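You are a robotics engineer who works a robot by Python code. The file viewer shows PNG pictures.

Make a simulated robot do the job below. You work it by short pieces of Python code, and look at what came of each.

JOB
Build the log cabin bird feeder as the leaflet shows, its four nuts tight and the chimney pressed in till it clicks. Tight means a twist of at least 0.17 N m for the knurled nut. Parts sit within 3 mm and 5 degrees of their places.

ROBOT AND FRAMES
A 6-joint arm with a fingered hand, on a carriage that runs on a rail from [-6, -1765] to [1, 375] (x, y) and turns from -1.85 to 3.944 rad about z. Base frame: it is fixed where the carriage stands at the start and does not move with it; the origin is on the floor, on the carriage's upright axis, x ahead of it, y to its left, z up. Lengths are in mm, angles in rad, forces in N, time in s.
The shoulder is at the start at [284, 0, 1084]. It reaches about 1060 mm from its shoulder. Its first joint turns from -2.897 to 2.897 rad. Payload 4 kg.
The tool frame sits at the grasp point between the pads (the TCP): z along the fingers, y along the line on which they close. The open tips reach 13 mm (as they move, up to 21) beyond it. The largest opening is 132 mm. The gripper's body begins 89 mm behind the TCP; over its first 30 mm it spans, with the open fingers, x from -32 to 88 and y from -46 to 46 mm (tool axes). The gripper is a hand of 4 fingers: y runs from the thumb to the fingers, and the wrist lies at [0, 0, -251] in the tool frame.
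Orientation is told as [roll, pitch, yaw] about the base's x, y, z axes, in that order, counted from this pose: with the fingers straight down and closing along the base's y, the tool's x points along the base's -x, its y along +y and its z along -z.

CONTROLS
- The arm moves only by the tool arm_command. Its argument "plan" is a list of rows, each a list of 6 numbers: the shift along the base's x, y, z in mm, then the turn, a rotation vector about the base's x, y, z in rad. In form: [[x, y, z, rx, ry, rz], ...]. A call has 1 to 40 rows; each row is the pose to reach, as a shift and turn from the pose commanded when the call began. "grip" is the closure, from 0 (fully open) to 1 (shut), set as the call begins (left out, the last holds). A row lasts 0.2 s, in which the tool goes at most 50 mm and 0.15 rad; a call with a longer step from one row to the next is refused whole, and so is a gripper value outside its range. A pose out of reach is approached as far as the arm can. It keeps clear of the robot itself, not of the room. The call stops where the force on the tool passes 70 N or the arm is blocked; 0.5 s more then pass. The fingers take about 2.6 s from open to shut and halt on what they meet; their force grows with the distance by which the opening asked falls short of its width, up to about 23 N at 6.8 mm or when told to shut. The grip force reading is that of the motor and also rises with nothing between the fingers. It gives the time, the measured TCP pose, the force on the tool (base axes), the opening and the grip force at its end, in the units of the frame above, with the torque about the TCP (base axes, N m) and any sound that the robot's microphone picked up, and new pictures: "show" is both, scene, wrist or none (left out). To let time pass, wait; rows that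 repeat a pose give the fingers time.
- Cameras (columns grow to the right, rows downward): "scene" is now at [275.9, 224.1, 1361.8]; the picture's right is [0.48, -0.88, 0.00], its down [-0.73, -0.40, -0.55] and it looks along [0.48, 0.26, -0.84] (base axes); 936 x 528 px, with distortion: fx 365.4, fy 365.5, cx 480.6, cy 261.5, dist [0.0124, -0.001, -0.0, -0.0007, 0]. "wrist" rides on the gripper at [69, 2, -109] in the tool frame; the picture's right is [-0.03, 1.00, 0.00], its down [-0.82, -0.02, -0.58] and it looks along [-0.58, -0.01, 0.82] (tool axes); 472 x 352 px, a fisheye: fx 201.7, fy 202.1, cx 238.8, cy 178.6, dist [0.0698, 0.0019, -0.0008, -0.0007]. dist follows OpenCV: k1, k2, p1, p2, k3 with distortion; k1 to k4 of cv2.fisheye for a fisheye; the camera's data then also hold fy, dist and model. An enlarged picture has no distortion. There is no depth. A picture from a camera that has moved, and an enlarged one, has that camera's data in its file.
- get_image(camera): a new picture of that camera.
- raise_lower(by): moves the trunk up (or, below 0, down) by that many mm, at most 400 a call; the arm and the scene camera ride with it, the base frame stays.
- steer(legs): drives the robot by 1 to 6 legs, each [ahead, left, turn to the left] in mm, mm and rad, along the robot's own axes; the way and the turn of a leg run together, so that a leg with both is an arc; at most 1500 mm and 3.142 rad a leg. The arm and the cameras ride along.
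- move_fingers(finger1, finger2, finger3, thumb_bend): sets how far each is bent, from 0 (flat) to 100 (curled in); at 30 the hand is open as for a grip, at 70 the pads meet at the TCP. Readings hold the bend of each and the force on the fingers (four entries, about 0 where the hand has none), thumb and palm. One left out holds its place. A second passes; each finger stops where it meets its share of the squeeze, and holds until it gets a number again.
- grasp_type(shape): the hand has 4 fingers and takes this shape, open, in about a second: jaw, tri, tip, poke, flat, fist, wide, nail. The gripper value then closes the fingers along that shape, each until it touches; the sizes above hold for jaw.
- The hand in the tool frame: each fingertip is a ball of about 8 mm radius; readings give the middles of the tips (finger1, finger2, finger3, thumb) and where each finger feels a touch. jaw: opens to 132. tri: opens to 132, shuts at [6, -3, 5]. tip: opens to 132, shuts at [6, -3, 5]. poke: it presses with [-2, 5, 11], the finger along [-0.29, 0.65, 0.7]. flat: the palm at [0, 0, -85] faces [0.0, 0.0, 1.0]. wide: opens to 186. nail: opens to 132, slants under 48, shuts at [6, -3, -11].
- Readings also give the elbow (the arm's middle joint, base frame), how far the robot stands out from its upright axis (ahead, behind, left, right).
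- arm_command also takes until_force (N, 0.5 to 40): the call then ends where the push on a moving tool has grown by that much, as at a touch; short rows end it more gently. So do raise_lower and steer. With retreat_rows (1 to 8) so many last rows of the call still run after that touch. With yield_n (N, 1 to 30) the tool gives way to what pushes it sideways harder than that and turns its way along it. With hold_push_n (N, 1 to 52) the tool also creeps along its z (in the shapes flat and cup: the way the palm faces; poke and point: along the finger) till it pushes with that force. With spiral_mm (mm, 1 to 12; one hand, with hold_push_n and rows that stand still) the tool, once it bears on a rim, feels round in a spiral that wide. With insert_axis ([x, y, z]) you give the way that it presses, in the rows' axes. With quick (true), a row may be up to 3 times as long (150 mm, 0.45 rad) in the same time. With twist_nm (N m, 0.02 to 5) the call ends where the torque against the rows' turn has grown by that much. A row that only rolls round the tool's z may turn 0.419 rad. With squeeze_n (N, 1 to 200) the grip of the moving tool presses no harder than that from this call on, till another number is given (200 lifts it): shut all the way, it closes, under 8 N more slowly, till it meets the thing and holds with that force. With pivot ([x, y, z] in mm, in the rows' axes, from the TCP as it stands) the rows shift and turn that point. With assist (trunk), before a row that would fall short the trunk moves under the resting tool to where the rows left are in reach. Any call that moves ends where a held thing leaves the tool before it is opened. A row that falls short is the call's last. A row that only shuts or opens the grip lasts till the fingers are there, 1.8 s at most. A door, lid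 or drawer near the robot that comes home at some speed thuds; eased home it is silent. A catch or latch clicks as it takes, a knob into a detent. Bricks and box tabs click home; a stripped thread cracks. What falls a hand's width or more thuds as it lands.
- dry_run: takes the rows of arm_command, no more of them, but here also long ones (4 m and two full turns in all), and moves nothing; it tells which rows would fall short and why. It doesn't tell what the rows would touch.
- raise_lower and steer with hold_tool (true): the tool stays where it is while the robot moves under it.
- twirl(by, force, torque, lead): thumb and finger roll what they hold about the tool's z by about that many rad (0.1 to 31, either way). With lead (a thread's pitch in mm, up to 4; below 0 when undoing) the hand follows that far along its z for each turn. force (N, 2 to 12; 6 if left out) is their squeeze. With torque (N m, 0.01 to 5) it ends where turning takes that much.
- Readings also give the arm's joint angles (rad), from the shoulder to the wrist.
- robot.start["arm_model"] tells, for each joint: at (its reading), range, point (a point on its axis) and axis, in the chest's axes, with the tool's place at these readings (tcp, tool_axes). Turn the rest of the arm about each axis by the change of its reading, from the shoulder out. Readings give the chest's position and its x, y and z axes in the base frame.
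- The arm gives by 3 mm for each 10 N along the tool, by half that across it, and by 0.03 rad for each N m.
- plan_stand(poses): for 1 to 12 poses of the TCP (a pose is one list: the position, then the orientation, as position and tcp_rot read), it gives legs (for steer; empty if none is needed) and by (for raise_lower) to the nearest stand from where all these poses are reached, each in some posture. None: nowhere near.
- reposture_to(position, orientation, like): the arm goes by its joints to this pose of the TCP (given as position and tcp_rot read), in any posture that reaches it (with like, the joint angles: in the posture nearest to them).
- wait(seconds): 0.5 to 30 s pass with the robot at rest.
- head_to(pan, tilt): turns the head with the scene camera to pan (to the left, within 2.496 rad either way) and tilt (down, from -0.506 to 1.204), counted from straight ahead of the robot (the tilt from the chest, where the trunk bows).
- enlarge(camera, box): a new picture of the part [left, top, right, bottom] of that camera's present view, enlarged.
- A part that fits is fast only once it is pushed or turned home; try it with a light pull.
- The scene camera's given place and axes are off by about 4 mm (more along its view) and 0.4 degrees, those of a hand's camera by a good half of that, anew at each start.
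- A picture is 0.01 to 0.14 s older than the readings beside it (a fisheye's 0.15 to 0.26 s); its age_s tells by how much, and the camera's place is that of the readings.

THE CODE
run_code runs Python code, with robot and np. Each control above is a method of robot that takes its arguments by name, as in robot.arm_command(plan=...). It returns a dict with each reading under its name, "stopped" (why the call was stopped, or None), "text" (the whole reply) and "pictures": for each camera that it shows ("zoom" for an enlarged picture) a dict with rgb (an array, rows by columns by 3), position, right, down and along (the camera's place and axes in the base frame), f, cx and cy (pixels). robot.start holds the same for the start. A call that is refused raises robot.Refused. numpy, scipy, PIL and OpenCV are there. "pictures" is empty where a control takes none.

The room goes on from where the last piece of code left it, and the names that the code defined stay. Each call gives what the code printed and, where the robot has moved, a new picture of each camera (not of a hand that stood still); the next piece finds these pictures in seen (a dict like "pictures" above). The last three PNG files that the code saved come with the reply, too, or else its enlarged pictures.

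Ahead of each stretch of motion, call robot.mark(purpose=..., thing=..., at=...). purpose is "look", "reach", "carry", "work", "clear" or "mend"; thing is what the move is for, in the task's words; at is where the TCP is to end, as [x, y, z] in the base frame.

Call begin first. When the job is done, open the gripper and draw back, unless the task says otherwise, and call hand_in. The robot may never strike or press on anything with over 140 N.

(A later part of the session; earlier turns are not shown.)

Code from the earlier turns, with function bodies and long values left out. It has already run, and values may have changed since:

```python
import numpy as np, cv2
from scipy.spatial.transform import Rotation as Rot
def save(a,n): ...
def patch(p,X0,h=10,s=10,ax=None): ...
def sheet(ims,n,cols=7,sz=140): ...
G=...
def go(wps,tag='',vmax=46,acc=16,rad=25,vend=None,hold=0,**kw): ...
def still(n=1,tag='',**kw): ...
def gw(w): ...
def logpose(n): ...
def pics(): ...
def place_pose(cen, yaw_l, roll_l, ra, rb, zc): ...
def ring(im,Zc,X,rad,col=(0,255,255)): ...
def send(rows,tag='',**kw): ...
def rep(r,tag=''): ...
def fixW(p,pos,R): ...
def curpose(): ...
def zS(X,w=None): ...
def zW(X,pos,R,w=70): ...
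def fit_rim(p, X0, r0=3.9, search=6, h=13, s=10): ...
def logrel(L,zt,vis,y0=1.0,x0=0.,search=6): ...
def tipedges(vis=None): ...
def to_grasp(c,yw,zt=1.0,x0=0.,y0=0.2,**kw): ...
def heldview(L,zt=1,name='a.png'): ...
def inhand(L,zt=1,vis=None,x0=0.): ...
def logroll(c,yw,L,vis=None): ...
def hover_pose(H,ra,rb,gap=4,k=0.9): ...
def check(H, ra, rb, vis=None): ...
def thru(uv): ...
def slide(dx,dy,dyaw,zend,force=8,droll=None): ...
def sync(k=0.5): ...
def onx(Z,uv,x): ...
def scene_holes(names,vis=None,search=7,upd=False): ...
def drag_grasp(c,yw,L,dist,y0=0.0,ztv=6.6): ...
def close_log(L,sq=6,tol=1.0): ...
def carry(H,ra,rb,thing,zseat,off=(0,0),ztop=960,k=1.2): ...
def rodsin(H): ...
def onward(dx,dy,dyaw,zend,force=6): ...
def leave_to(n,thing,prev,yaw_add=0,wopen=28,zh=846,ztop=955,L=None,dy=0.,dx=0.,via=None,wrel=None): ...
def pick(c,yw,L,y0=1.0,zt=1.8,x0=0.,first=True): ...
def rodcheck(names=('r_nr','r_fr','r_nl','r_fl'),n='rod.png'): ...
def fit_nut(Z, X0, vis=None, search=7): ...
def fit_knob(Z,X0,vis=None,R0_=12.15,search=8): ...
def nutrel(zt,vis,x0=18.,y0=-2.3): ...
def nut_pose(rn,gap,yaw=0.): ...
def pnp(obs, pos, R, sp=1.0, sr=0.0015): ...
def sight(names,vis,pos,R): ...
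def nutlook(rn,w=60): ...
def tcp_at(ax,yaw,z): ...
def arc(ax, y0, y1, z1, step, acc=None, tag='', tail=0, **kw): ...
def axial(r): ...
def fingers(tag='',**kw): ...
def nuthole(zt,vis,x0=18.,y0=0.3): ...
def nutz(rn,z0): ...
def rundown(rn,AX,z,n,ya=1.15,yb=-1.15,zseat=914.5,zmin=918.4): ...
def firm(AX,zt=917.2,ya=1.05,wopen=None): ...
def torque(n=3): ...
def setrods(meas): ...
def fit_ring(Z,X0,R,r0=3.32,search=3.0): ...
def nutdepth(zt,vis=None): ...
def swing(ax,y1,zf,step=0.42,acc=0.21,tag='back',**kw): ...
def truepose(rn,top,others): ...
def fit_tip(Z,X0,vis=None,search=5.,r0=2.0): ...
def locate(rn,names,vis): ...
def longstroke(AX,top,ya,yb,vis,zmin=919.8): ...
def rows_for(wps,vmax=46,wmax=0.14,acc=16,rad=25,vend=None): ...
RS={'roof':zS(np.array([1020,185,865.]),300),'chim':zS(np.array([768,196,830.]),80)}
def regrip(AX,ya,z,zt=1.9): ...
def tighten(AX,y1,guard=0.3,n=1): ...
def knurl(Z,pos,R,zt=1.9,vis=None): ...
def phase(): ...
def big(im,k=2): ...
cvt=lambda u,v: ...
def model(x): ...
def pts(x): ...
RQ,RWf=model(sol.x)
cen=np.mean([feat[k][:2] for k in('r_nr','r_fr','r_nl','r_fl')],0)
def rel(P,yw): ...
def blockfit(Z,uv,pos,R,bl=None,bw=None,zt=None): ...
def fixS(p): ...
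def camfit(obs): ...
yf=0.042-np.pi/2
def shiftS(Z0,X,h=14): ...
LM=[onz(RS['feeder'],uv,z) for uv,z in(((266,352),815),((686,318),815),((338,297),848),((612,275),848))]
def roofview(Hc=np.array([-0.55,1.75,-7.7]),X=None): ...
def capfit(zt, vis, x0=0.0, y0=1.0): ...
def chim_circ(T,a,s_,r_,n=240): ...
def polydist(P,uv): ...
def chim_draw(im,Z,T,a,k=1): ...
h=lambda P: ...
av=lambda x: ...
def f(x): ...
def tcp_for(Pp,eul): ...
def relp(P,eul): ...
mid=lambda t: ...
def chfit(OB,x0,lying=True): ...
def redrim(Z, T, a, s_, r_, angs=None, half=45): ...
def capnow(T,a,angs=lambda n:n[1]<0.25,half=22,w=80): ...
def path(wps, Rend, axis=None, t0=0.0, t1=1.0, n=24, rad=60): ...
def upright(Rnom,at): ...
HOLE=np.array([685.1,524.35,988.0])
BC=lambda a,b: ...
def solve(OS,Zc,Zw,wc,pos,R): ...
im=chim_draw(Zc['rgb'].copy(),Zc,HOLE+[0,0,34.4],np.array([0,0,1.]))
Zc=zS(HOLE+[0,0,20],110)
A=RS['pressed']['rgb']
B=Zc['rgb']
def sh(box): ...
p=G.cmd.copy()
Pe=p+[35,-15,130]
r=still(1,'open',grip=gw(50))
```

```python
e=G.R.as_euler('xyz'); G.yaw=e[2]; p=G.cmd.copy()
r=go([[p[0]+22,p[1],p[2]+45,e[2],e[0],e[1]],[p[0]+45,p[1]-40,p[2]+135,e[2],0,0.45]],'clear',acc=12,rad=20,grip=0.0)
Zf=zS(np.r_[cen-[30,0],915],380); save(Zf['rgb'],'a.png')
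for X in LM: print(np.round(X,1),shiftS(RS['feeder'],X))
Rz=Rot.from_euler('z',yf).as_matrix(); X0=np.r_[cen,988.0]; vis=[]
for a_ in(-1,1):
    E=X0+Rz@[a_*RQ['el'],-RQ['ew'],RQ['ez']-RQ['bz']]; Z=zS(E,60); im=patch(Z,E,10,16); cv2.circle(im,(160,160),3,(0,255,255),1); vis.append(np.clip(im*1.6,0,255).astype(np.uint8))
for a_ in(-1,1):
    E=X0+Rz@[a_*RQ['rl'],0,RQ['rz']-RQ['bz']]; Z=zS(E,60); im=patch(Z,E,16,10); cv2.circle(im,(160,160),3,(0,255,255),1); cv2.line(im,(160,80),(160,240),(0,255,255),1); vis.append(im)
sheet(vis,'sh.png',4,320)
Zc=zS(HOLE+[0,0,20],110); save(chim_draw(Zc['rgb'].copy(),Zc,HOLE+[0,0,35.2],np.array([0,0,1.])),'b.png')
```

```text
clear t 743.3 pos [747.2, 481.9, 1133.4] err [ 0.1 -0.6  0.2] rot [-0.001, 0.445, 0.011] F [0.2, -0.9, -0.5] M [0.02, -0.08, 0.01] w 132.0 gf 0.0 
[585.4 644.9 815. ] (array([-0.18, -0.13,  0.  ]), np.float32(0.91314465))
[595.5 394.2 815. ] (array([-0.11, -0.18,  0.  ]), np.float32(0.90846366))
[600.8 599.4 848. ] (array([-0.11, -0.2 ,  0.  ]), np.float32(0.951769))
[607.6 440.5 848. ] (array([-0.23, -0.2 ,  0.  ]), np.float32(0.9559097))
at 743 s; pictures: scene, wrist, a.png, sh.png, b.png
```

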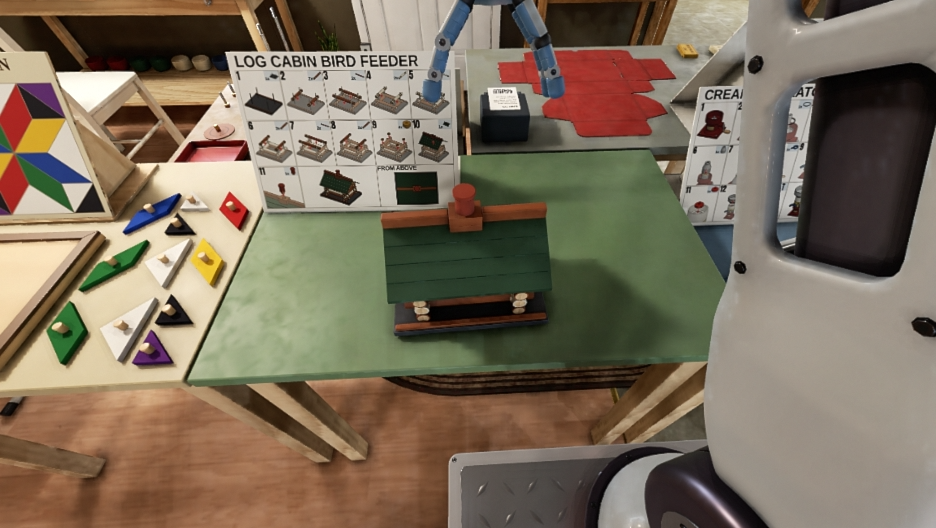

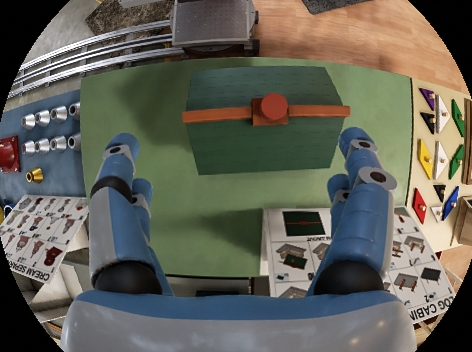

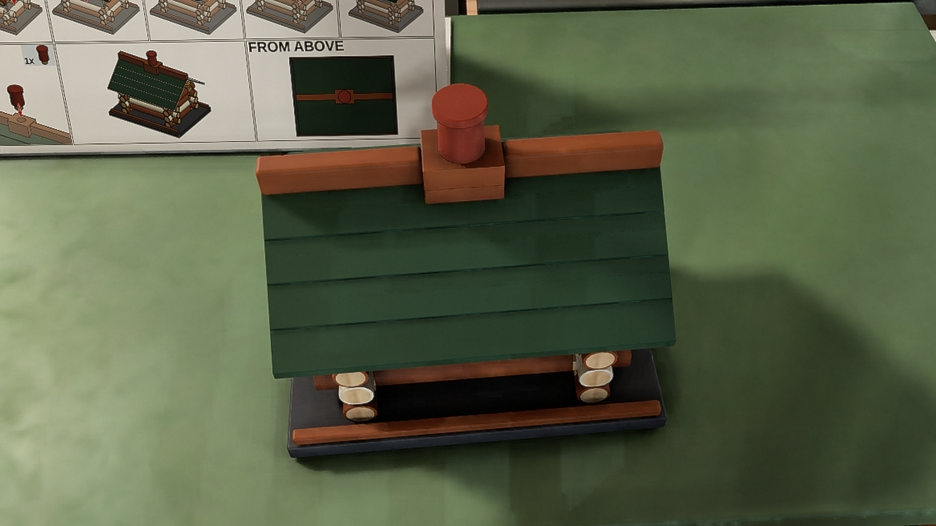

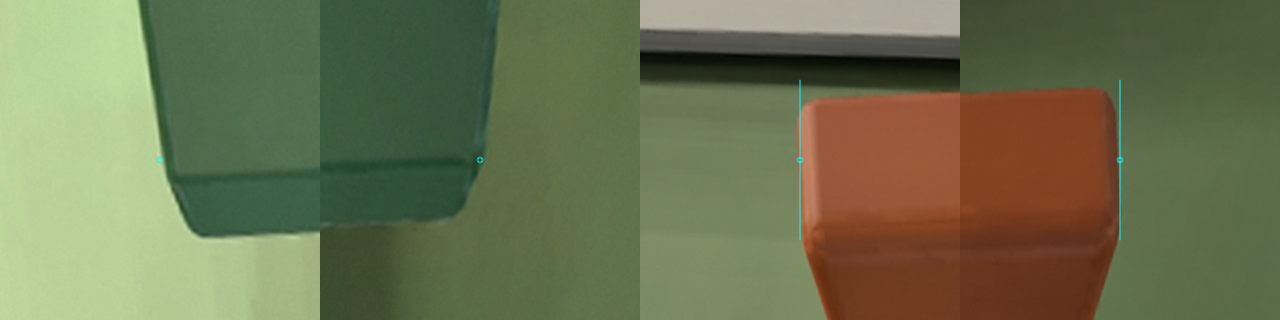

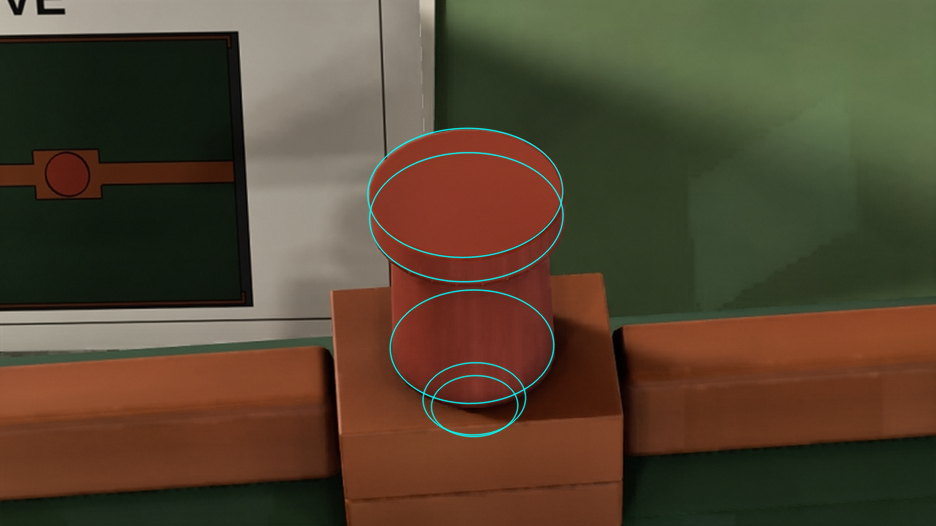

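Request:
hand_in()

```text
Handed in.
```

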